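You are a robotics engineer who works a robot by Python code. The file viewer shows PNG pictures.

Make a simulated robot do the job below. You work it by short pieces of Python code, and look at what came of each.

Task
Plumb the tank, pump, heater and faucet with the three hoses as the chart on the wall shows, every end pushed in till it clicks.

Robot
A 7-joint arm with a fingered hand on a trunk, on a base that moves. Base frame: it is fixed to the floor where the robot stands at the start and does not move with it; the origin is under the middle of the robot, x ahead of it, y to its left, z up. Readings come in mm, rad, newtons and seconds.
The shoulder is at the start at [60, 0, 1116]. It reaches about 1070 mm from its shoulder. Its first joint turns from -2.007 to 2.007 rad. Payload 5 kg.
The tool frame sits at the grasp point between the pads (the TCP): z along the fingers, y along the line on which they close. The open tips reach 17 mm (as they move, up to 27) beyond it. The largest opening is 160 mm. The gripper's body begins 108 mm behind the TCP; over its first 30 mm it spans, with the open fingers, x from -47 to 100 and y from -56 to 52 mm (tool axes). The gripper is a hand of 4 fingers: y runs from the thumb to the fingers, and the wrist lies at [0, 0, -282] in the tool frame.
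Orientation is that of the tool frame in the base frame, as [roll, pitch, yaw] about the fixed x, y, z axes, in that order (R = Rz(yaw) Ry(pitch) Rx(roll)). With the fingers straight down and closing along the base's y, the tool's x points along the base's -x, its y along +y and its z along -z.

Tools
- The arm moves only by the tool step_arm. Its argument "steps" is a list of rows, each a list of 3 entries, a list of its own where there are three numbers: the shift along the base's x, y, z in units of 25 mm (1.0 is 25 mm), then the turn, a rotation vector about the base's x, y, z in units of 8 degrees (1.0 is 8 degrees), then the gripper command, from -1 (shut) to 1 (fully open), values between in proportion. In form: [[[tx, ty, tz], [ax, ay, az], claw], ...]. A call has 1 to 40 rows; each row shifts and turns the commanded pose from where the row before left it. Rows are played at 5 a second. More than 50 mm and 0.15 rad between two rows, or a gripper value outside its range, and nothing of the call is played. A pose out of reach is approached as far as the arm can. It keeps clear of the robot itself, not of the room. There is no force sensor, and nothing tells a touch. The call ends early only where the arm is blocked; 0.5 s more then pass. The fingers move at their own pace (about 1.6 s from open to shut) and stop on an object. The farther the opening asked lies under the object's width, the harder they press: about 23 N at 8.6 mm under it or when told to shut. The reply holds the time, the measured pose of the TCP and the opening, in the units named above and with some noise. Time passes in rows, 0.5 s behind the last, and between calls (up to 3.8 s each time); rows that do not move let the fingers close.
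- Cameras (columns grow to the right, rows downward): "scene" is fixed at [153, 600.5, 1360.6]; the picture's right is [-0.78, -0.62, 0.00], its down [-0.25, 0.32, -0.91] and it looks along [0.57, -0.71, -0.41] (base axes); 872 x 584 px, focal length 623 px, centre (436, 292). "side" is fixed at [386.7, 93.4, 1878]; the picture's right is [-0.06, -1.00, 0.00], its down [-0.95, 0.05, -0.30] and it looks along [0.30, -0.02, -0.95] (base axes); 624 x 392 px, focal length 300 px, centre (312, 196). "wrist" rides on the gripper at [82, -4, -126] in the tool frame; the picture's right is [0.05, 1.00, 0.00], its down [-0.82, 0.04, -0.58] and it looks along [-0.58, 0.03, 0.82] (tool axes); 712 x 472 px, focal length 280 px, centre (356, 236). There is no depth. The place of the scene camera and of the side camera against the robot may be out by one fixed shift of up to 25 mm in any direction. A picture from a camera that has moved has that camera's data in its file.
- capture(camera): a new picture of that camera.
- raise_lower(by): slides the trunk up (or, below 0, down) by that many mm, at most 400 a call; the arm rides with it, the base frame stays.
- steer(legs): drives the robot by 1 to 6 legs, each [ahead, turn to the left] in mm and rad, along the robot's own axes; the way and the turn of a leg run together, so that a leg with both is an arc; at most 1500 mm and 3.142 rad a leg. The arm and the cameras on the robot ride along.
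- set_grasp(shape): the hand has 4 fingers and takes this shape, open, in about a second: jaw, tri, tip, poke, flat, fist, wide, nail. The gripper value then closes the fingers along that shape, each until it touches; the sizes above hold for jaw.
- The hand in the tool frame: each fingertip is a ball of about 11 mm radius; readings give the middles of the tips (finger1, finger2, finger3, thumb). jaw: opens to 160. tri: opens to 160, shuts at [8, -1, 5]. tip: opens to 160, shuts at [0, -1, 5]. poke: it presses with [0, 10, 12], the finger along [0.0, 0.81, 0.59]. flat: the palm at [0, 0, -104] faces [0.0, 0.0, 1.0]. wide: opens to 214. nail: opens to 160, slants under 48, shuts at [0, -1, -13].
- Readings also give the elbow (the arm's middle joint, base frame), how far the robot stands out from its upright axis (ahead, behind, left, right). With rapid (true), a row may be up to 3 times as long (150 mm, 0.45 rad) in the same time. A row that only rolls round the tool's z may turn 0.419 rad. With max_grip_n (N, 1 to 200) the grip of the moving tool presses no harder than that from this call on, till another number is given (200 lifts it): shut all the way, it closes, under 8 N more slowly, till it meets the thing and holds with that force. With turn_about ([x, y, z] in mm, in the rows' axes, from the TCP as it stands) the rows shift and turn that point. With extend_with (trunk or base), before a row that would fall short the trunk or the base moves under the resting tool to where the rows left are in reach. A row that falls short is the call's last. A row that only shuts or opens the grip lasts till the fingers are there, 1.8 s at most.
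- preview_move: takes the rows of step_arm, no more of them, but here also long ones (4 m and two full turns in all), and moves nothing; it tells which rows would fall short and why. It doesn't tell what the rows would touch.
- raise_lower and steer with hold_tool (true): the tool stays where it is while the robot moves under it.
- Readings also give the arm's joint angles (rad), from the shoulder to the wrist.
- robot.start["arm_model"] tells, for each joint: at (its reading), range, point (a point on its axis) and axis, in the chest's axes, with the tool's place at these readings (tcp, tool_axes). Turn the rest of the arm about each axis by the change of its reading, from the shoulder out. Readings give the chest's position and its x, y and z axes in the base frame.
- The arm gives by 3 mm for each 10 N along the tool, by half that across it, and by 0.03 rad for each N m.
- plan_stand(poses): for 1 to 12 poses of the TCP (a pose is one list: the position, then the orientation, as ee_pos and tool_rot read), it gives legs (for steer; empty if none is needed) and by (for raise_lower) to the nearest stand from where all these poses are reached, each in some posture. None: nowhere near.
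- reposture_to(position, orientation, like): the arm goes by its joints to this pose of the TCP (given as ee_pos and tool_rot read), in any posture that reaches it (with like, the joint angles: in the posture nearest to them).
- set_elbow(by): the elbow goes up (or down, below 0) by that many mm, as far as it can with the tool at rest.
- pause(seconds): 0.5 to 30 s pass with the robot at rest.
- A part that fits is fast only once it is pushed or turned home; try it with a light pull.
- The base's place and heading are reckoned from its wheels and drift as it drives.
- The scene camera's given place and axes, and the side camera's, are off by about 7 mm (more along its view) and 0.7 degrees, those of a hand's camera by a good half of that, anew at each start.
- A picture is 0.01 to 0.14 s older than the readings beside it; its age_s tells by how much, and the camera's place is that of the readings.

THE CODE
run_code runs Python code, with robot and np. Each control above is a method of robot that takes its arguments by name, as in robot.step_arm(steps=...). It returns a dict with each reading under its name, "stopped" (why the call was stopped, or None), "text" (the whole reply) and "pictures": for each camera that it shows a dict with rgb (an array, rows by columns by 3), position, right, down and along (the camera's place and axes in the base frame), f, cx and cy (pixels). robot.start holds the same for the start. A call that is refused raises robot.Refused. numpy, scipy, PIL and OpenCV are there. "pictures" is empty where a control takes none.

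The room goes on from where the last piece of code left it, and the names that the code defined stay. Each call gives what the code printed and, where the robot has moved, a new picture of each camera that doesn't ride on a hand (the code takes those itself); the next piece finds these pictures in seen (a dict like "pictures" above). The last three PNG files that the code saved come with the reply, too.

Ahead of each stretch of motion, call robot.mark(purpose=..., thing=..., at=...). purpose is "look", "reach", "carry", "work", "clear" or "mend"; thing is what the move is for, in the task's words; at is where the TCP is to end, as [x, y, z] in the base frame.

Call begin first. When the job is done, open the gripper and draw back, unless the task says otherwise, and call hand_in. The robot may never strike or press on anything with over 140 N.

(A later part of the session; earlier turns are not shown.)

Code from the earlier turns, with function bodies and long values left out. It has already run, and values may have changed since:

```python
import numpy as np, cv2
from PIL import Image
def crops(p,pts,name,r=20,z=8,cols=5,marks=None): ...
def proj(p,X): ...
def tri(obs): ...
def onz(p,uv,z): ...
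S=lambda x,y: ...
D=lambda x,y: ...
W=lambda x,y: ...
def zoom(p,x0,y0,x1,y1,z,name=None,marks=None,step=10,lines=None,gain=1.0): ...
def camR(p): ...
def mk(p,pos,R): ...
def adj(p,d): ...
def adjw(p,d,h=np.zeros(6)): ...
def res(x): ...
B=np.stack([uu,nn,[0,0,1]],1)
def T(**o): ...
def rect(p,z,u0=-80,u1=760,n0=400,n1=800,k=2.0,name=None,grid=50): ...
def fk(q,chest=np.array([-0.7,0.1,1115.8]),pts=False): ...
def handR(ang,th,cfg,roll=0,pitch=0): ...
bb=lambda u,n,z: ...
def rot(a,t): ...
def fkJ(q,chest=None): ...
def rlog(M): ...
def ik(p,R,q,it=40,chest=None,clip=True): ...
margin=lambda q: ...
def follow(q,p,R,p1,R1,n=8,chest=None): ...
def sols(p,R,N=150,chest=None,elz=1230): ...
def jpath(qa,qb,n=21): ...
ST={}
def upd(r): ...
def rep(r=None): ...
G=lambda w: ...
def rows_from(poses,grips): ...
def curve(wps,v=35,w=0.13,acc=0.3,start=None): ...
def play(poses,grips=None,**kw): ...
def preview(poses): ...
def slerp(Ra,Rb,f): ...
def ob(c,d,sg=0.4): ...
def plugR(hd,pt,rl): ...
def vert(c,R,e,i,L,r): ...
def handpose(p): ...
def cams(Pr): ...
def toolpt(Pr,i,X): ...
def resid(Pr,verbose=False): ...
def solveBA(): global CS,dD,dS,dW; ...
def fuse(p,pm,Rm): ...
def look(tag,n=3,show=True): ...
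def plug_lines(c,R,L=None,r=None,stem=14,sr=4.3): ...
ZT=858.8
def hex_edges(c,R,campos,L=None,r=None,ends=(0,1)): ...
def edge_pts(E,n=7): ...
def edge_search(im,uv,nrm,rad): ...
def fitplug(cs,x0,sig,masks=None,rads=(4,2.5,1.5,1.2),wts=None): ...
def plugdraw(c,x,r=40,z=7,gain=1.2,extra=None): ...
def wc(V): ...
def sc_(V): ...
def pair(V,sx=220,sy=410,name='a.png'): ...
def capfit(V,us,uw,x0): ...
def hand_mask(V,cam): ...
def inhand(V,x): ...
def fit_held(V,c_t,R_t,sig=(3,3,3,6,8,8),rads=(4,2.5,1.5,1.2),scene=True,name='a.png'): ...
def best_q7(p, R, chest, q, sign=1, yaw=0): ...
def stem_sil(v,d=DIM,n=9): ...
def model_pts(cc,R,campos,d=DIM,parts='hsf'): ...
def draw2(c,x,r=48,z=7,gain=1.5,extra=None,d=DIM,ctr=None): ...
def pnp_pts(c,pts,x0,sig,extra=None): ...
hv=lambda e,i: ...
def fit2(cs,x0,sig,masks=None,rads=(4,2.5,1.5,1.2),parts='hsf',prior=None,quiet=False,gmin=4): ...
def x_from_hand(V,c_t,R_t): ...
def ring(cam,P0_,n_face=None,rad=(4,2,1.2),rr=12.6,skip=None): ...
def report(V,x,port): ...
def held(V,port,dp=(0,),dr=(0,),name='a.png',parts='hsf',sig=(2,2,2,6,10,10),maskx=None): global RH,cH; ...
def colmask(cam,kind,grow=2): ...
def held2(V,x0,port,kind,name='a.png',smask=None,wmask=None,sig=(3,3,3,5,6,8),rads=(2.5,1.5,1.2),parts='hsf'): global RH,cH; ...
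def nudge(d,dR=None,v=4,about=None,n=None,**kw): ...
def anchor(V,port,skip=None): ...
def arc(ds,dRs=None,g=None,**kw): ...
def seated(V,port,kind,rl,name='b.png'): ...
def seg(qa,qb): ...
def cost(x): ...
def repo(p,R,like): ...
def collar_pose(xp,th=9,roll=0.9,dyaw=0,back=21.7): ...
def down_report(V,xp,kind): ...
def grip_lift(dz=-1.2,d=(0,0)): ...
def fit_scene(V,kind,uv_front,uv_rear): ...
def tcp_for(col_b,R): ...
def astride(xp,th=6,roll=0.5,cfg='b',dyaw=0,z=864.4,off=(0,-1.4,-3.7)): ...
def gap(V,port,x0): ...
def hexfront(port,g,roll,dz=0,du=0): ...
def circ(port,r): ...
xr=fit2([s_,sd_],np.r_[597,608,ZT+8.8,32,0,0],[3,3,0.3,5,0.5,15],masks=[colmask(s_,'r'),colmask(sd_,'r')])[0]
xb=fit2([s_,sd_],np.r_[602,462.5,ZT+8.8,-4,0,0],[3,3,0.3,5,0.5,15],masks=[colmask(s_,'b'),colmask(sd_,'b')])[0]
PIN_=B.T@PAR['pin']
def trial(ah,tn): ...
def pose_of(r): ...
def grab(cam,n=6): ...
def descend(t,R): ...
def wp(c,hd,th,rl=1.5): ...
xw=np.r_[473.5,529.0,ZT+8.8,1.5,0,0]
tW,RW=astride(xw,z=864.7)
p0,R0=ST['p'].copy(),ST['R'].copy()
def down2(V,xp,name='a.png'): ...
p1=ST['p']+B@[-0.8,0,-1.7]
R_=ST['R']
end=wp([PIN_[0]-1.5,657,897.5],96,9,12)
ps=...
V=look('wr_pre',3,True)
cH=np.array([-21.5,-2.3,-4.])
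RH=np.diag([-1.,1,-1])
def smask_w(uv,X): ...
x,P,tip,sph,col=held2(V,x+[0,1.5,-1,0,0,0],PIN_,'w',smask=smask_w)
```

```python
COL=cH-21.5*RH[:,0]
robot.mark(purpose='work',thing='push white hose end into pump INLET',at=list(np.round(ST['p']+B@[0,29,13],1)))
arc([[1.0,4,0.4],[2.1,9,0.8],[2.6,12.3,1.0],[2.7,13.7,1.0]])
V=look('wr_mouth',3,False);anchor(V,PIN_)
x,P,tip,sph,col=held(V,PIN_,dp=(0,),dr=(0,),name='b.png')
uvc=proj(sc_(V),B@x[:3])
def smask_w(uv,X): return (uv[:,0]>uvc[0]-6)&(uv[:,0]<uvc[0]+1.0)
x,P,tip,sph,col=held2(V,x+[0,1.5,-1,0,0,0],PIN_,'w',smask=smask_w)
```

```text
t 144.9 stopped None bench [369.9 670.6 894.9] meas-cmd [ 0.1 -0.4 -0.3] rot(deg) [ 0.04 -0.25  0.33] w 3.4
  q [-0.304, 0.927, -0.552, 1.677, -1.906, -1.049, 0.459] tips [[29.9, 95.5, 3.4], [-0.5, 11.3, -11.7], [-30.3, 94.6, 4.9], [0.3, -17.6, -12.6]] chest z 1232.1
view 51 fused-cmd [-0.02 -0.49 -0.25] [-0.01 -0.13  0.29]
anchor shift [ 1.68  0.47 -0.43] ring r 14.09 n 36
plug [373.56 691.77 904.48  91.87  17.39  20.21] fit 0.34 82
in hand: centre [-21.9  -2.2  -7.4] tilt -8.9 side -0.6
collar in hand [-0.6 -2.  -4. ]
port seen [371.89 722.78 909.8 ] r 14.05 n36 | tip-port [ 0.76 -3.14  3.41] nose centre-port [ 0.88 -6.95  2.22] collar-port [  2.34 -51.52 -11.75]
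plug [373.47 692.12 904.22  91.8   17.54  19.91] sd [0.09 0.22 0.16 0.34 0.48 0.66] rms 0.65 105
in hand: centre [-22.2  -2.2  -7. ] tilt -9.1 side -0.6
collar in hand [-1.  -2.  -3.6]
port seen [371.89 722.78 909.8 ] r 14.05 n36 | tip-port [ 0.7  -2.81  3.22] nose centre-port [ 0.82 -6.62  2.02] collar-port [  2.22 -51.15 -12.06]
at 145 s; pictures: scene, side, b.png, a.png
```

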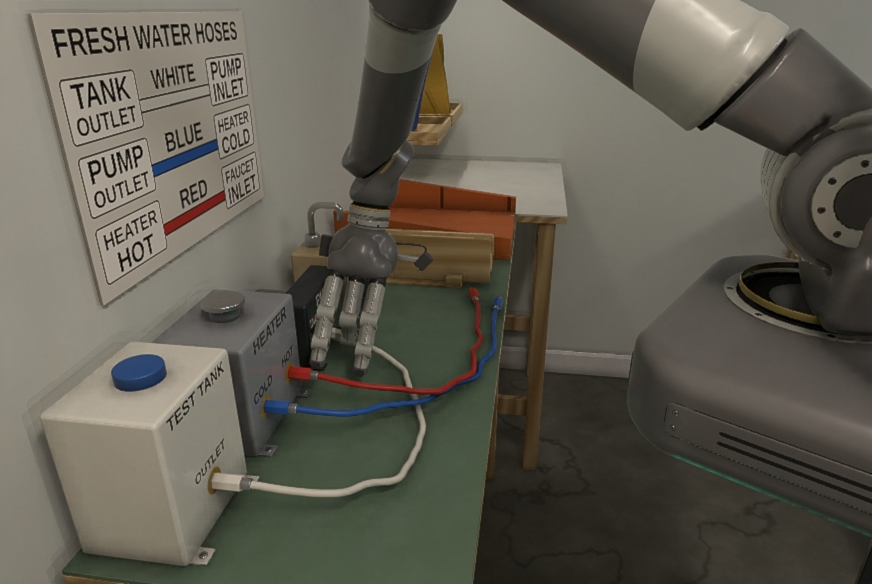

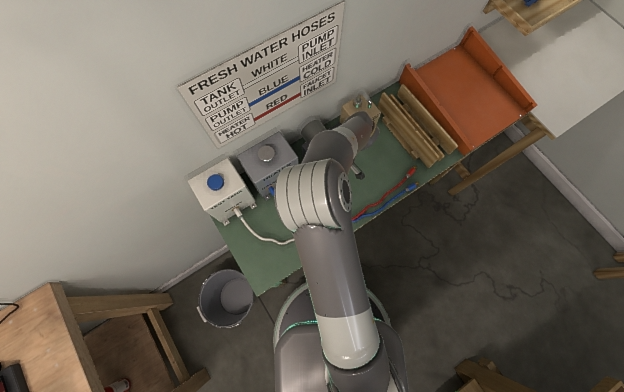

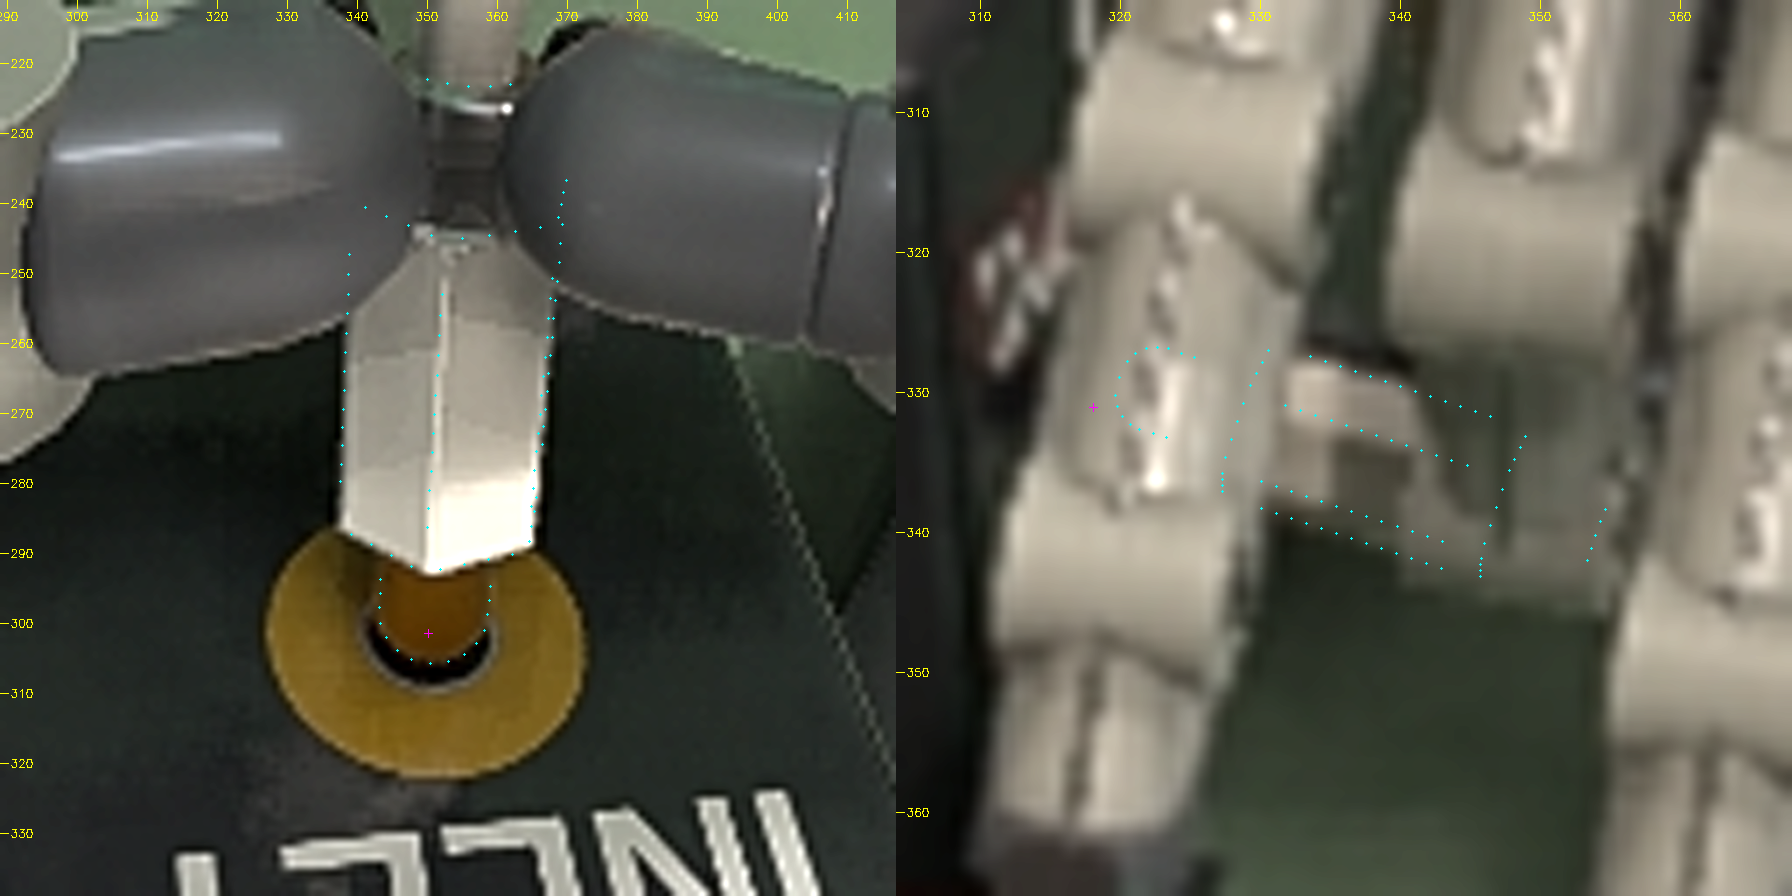

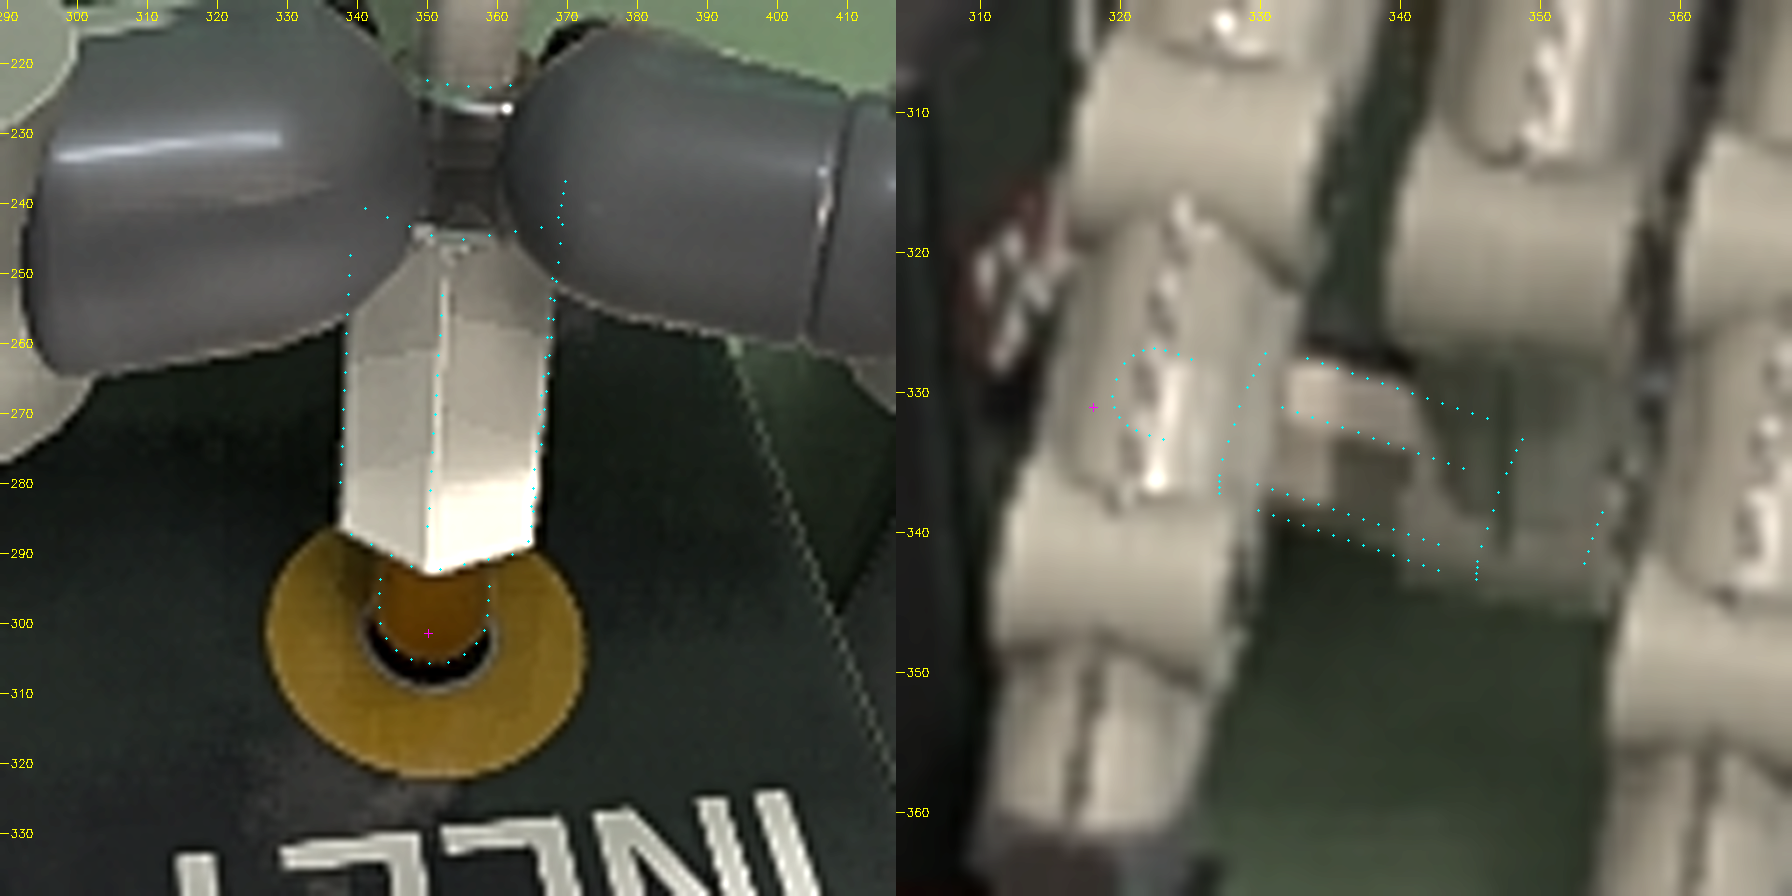

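```python
COL=cH-21.5*RH[:,0]
arc([[-0.5,2.5,-1.3],[-0.6,5.8,-1.3],[-0.8,7.4,0.5],[-1.3,8.2,4],[-1.8,9,8],[-2.3,9.8,11],[-2.6,10.5,12.2]])
def in_port(V,port,rl,depth=2,name='a.png'):
    global cH,RH
    anchor(V,port)
    t_,R_=handpose(V['p']);cb=B.T@(t_+R_@np.array([-0.5,-2.5,-4]));a=port+[0,depth,0]-cb;a/=np.linalg.norm(a)
    x0=np.r_[cb+21.5*a,np.degrees(np.arctan2(a[1],a[0])),np.degrees(np.arcsin(a[2])),rl]
    cH,RH=inhand(V,x0)
    return held(V,port,dp=(0,),dr=(0,),name=name,parts='hf')
V=look('wr_in',3,False)
x,P,tip,sph,col=in_port(V,PIN_,20)
```

```text
t 146.7 stopped None bench [367.  678.  906.9] meas-cmd [-0.2 -3.5 -0.5] rot(deg) [-0.25 -0.15  0.23] w 3.4
  q [-0.318, 0.916, -0.559, 1.656, -1.92, -1.073, 0.506] tips [[29.9, 95.5, 3.4], [-0.5, 11.3, -11.7], [-30.3, 94.6, 4.9], [0.2, -18.6, -12.3]] chest z 1232.1
view 52 fused-cmd [ 0.41 -3.46 -1.63] [-0.33 -0.07  0.19]
anchor shift [ 1.54  0.52 -0.17] ring r 14.09 n 34
in hand: centre [-21.8  -4.4  -1.6] tilt 6.5 side -5.1
plug [371.86 699.43 910.46  90.38   0.56  16.68] fit 0.42 55
in hand: centre [-21.1  -3.8  -2.7] tilt 6.9 side -5.5
collar in hand [ 0.1 -1.8 -5.2]
port seen [371.89 722.78 909.79] r 14.05 n35 | tip-port [-0.23  5.87  0.95] nose centre-port [-0.2   1.87  0.91] collar-port [  0.11 -44.85   0.45]
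at 147 s; pictures: scene, side, a.png
```

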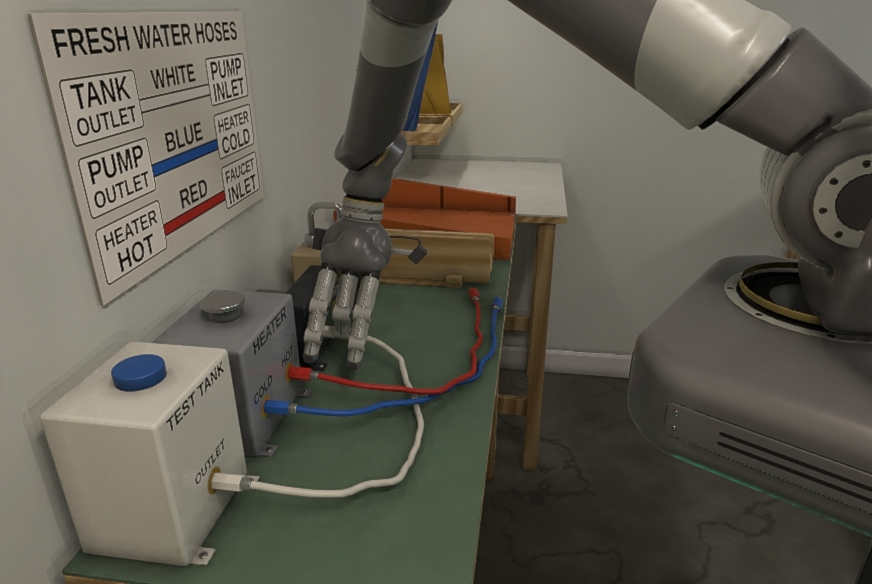

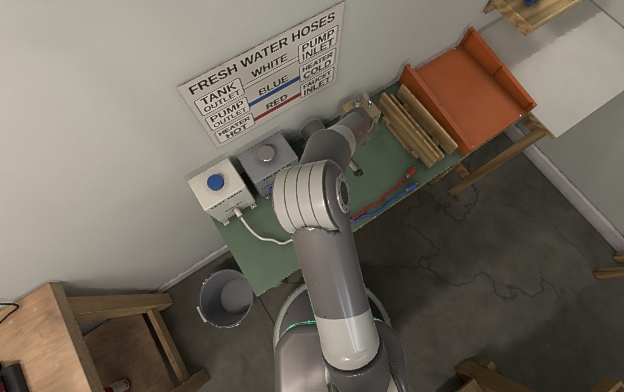

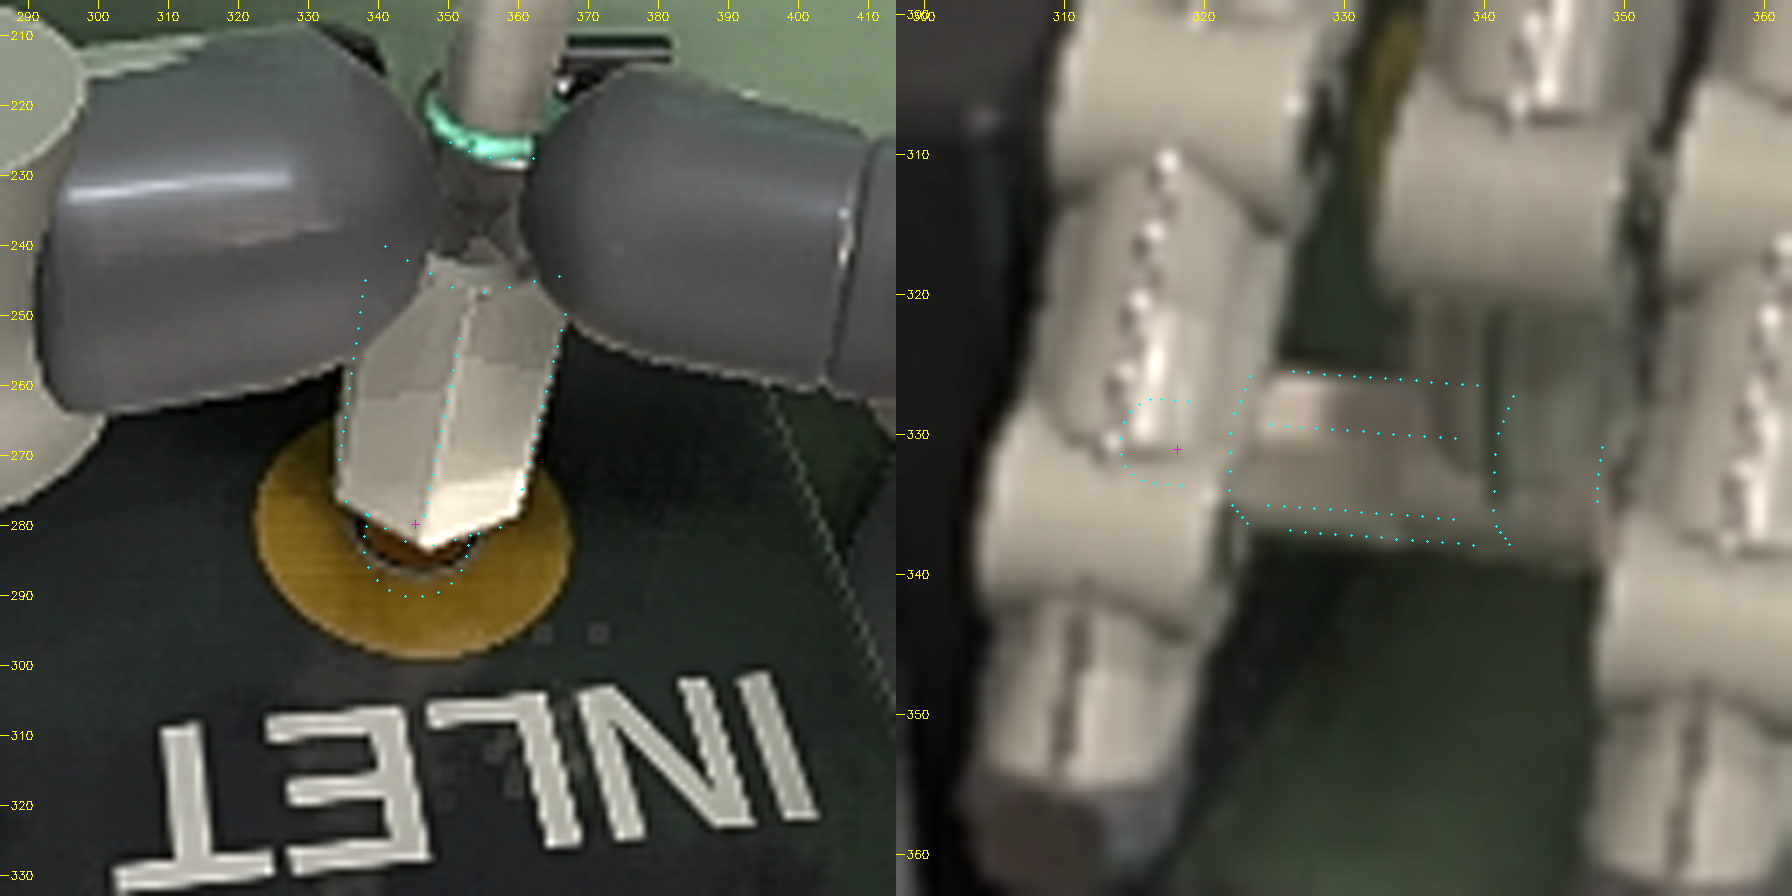

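```python
COL=np.array([0,-2,-4.5])
arc([[-0.2,2.5,0.2],[-0.4,5.5,0.5],[-0.6,8.5,0.6],[-0.8,11.5,0.7],[-0.9,13.5,0.7]],max_grip_n=10)
V=look('wr_home',3,False)
x=seated(V,PIN_,'w',17);gap(V,PIN_,x)
```

```text
t 147.8 stopped None bench [367.4 687.  906.8] meas-cmd [ 1.2 -8.  -1.3] rot(deg) [-0.43 -0.11 -0.04] w 2.4
  q [-0.321, 0.93, -0.557, 1.625, -1.925, -1.087, 0.539] tips [[29.9, 95.5, 3.4], [-0.3, 11.2, -11.3], [-30.3, 94.6, 4.9], [0.1, -17.2, -13.1]] chest z 1231.8
view 53 fused-cmd [ 1.29 -8.06 -2.03] [-0.44 -0.07  0.07]
anchor shift [ 0.89  0.56 -0.  ] ring r 14.11 n 30
plug [372.35 704.16 913.1   90.07  -2.27  16.49] sd [0.48 1.35 1.1  0.64 0.76 1.18] rms 0.51 45
in hand: centre [-17.2  -4.   -5.6] tilt 9.5 side -6.2
collar in hand [ 3.9 -1.7 -9.1]
port seen [371.9  722.78 909.81] r 14.05 n30 | tip-port [ 0.42 10.58  2.14] nose centre-port [0.42 6.58 2.3 ] collar-port [  0.48 -40.11   4.15]
GAP 3.91
gap on axis 1.42 [371.6  706.65 911.05  89.18  -2.24  16.55] 0.38 49
at 148 s; pictures: scene, side, b.png
```

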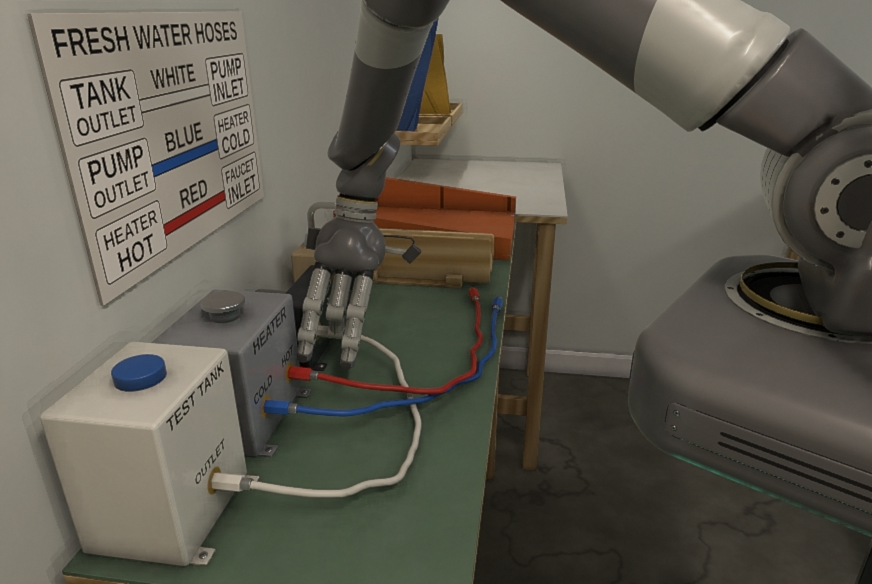

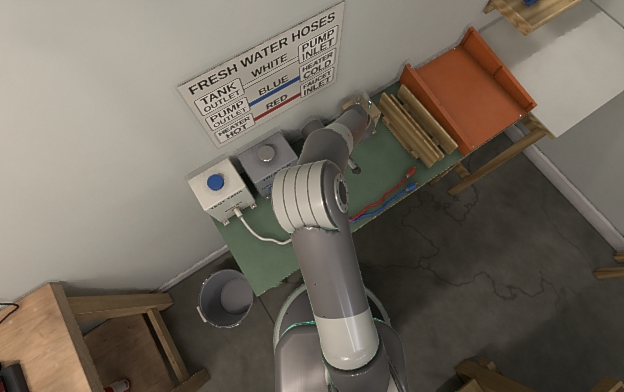

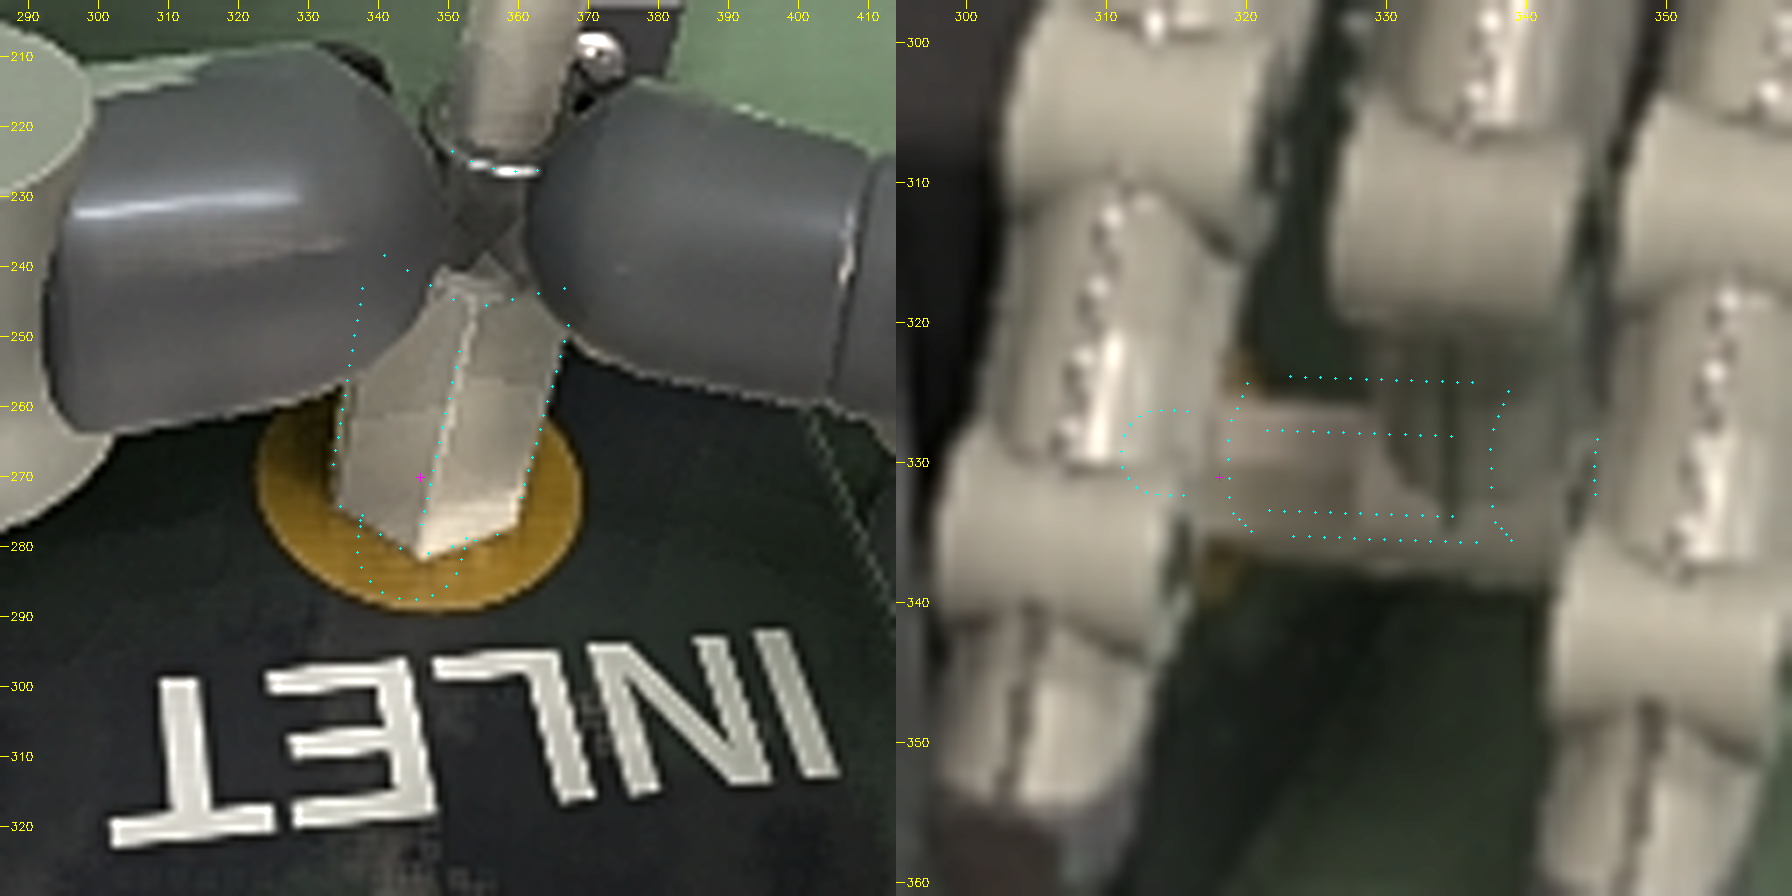

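```python
def overlay(V,port,rl,name='b.png',n=12):
    W8=grab('wrist',n);c=dict(wc(V),rgb=W8['rgb']);s_=dict(CS['scene'],rgb=grab('scene',n)['rgb'])
    a=proj(c,B@port);b=proj(s_,B@port);r1=[];r2=[]
    for g in (None,0.0,1.0):
        r1.append(zoom(c,a[0]-26,a[1]-22,a[0]+26,a[1]+22,12,lines=None if g is None else [proj(c,hexfront(port,g,rl)),proj(c,circ(port,14))],gain=1.2,step=5))
        r2.append(zoom(s_,b[0]-10,b[1]-13,b[0]+16,b[1]+13,24,lines=None if g is None else [proj(s_,hexfront(port,g,rl)),proj(s_,circ(port,14))],gain=1.6,step=5))
    Image.fromarray(np.vstack([np.hstack(r1),np.hstack(r2)])).save(name)
overlay(V,PIN_,19)
```

```text
at 148 s; pictures: b.png
```

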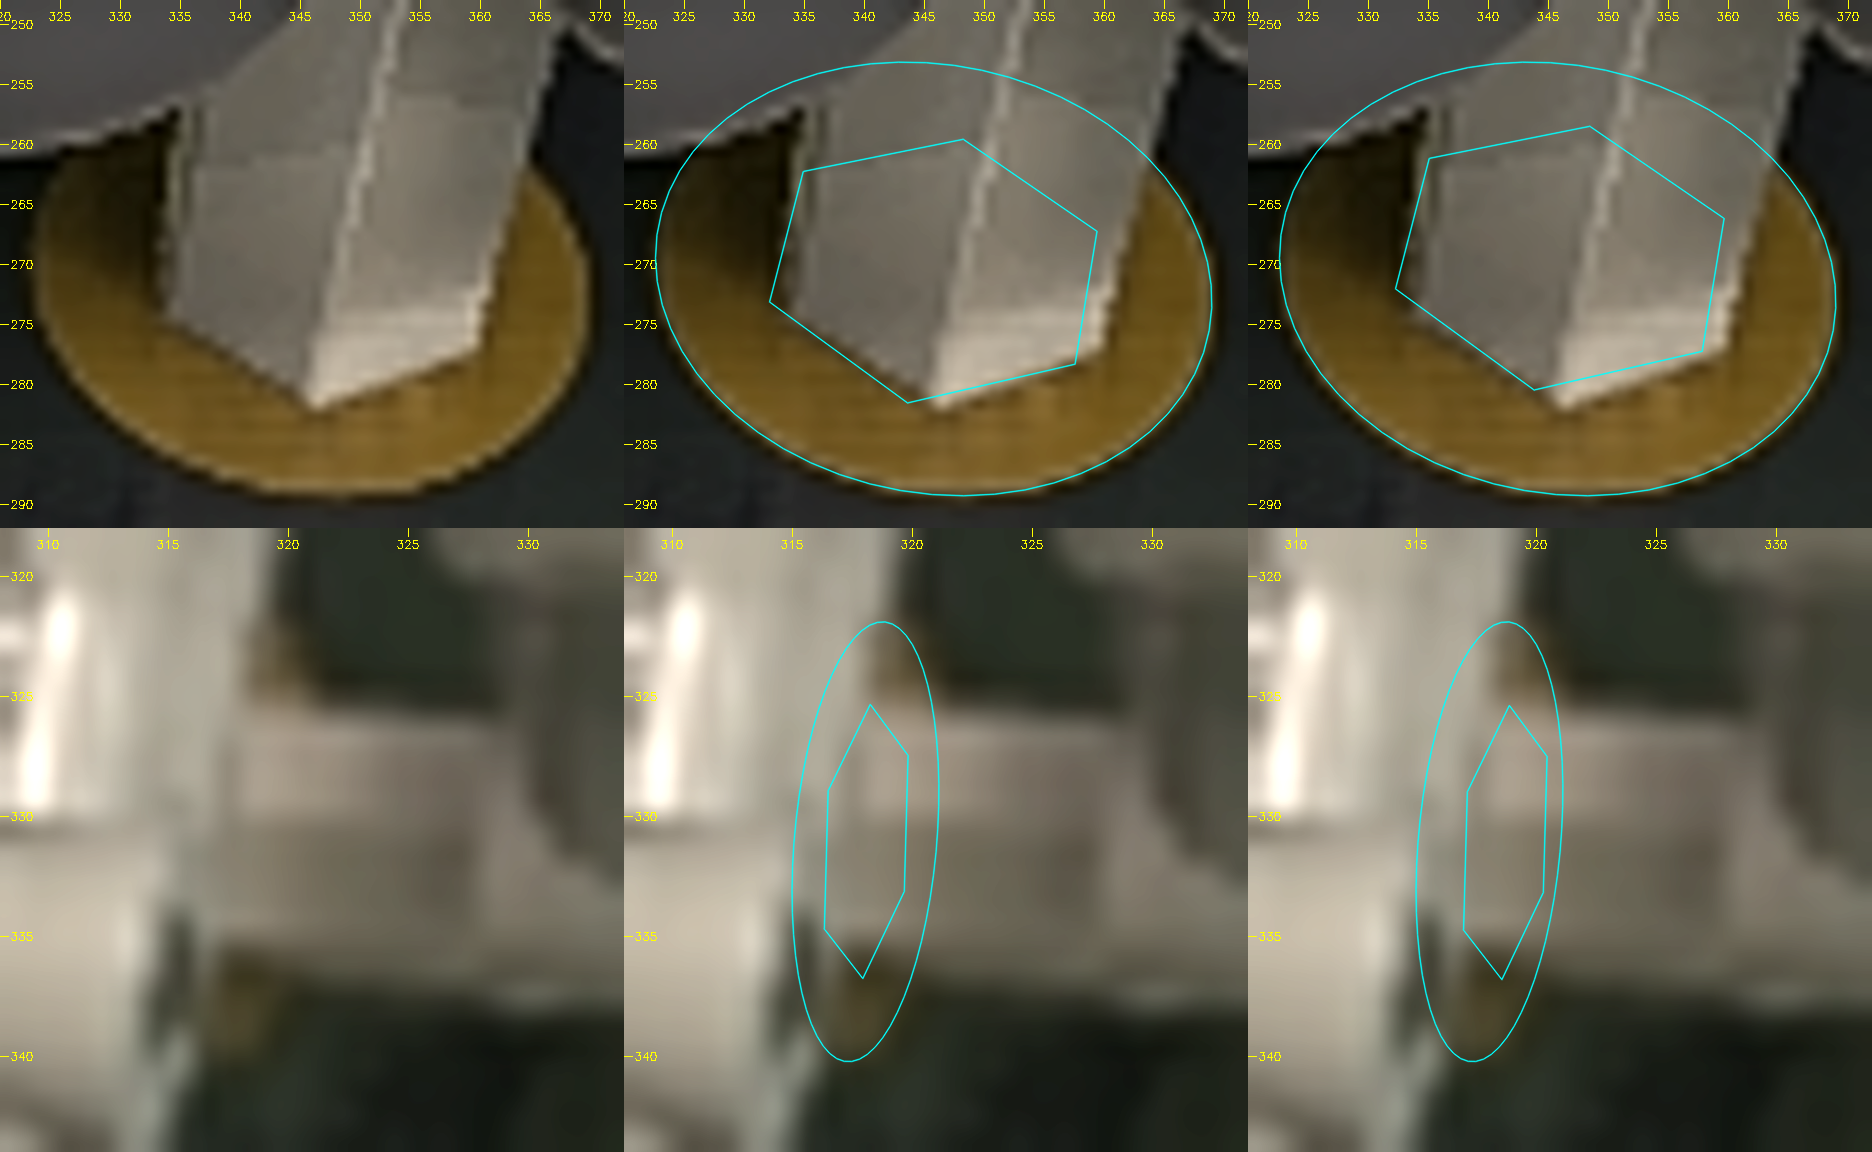

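```python
arc([[0.2,1.5,0.1],[0.2,1.5,0.1],[0.5,-2.5,-0.2],[0.9,-7,-0.6],[1.2,-11,-0.9],[1.3,-13,-1.0]])
V=look('wr_pull',3,False);anchor(V,PIN_);gap(V,PIN_,np.r_[PIN_+[0,-15.2,0],90,0,17])
overlay(V,PIN_,17)
```

```text
t 149.4 stopped None bench [367.  685.8 905.8] meas-cmd [-0.6  3.8 -1.3] rot(deg) [ 0.04 -0.25  0.33] w 1.0
  q [-0.318, 0.92, -0.557, 1.646, -1.918, -1.075, 0.513] tips [[29.9, 95.5, 3.4], [-0.5, 9.7, -11.0], [-30.3, 94.6, 4.9], [-0.2, -18.2, -12.2]] chest z 1233.1
view 54 fused-cmd [-0.48  3.26 -1.2 ] [ 0.03 -0.16  0.29]
anchor shift [1.2  0.51 0.12] ring r 14.07 n 30
gap on axis 0.95 [371.85 707.11 910.52  89.92  -0.72  16.08] 0.31 51
at 149 s; pictures: scene, side, b.png
```

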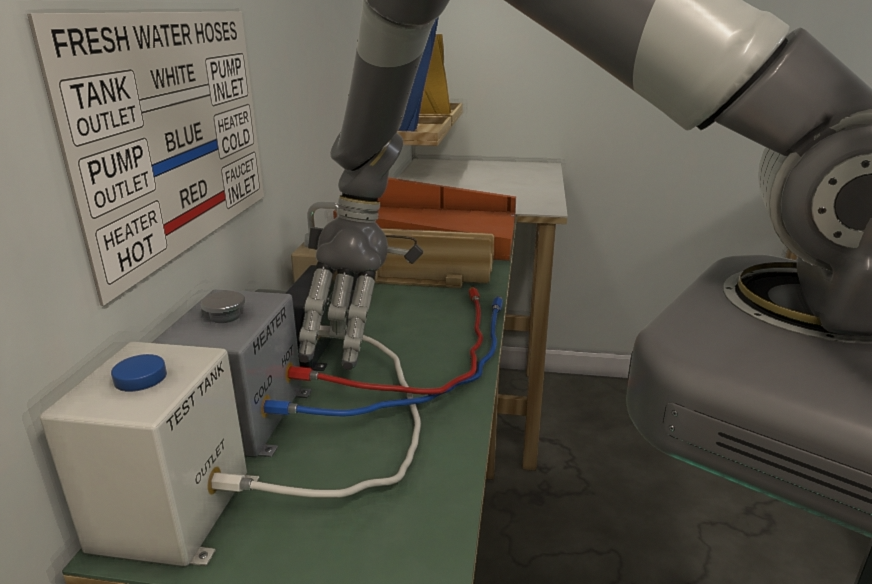

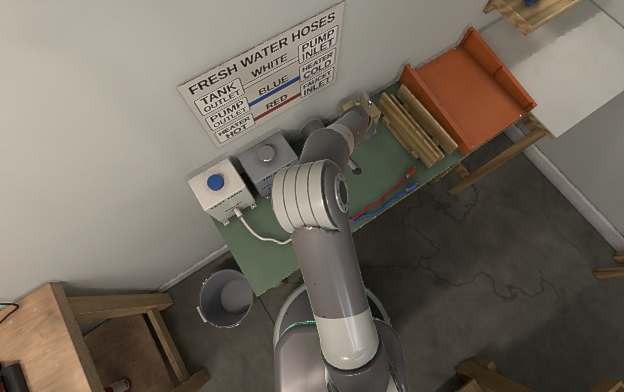

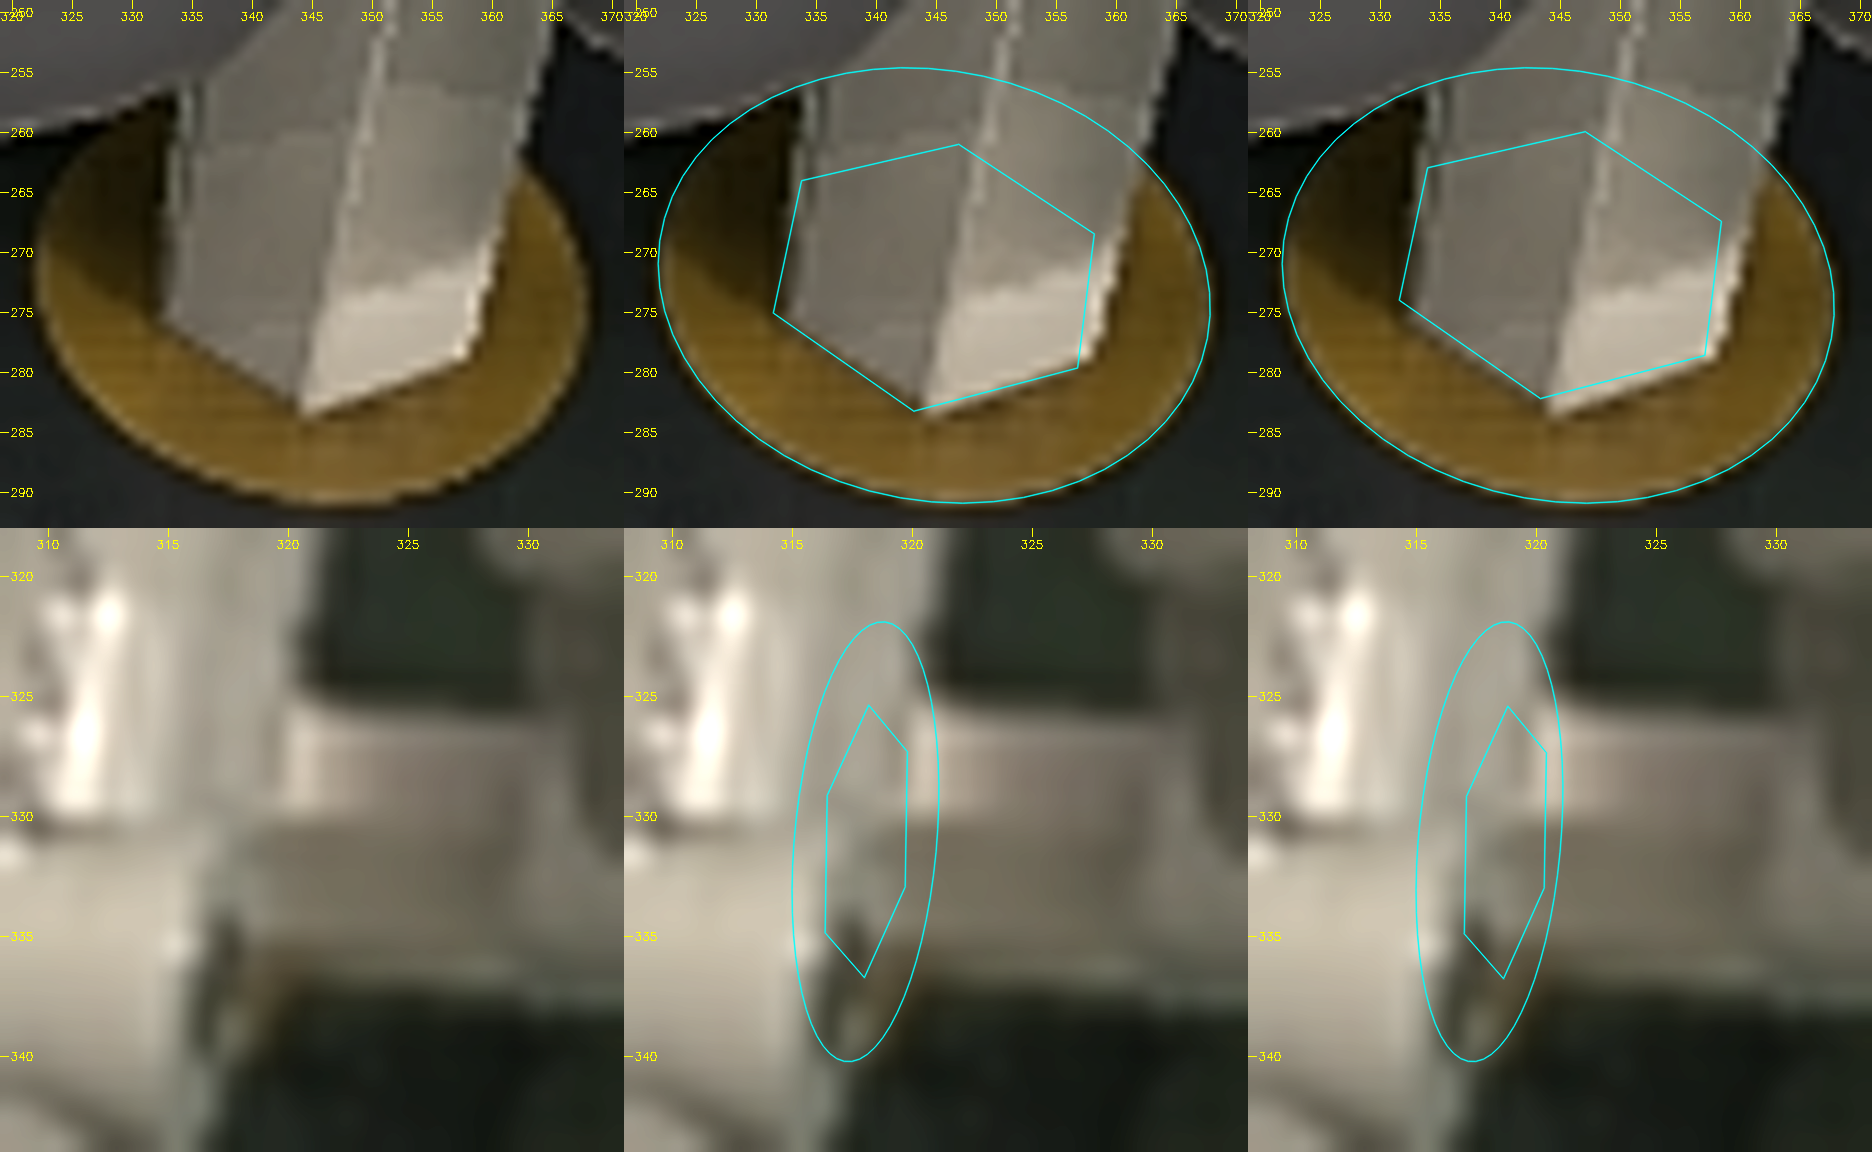

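```python
s_=dict(CS['scene'],rgb=grab('scene',14)['rgb']);sd_=dict(CS['side'],rgb=grab('side',10)['rgb'])
Image.fromarray(np.vstack([rect(s_,ZT+8,u0=200,u1=720,n0=430,n1=740,k=3),rect(sd_,ZT+8,u0=200,u1=720,n0=430,n1=740,k=3)])).save('b.png')
q_=B.T@onz(sd_,(412,172),ZT+9);print(q_)
xr=fit2([s_,sd_],np.r_[q_[0],q_[1],ZT+8.8,12,0,0],[4,4,0.3,6,0.5,15],masks=[colmask(s_,'r'),colmask(sd_,'r')],rads=(3,2,1.5,1.2))[0]
xb=fit2([s_,sd_],np.r_[594,462,ZT+8.8,-4,0,0],[3,3,0.3,5,0.5,15],masks=[colmask(s_,'b'),colmask(sd_,'b')])[0]
Image.fromarray(np.vstack([np.hstack([draw2(s_,x_,r=20,z=14) for x_ in (xr,xb)]),np.hstack([draw2(sd_,x_,r=20,z=14) for x_ in (xr,xb)])])).save('a.png')
```

```text
Traceback (most recent call last):
  File "code104", line 4, in <module>
    q_=B.T@onz(sd_,(412,172),ZT+9);print(q_)
           ~~~^^^^^^^^^^^^^^^^^^^^
  File "code2", line 43, in onz
    o,d=ray(p,uv);return o+d*(z-o[2])/d[2]
        ~~~^^^^^^
TypeError: 'numpy.ndarray' object is not callable
at 149 s; pictures: b.png
```

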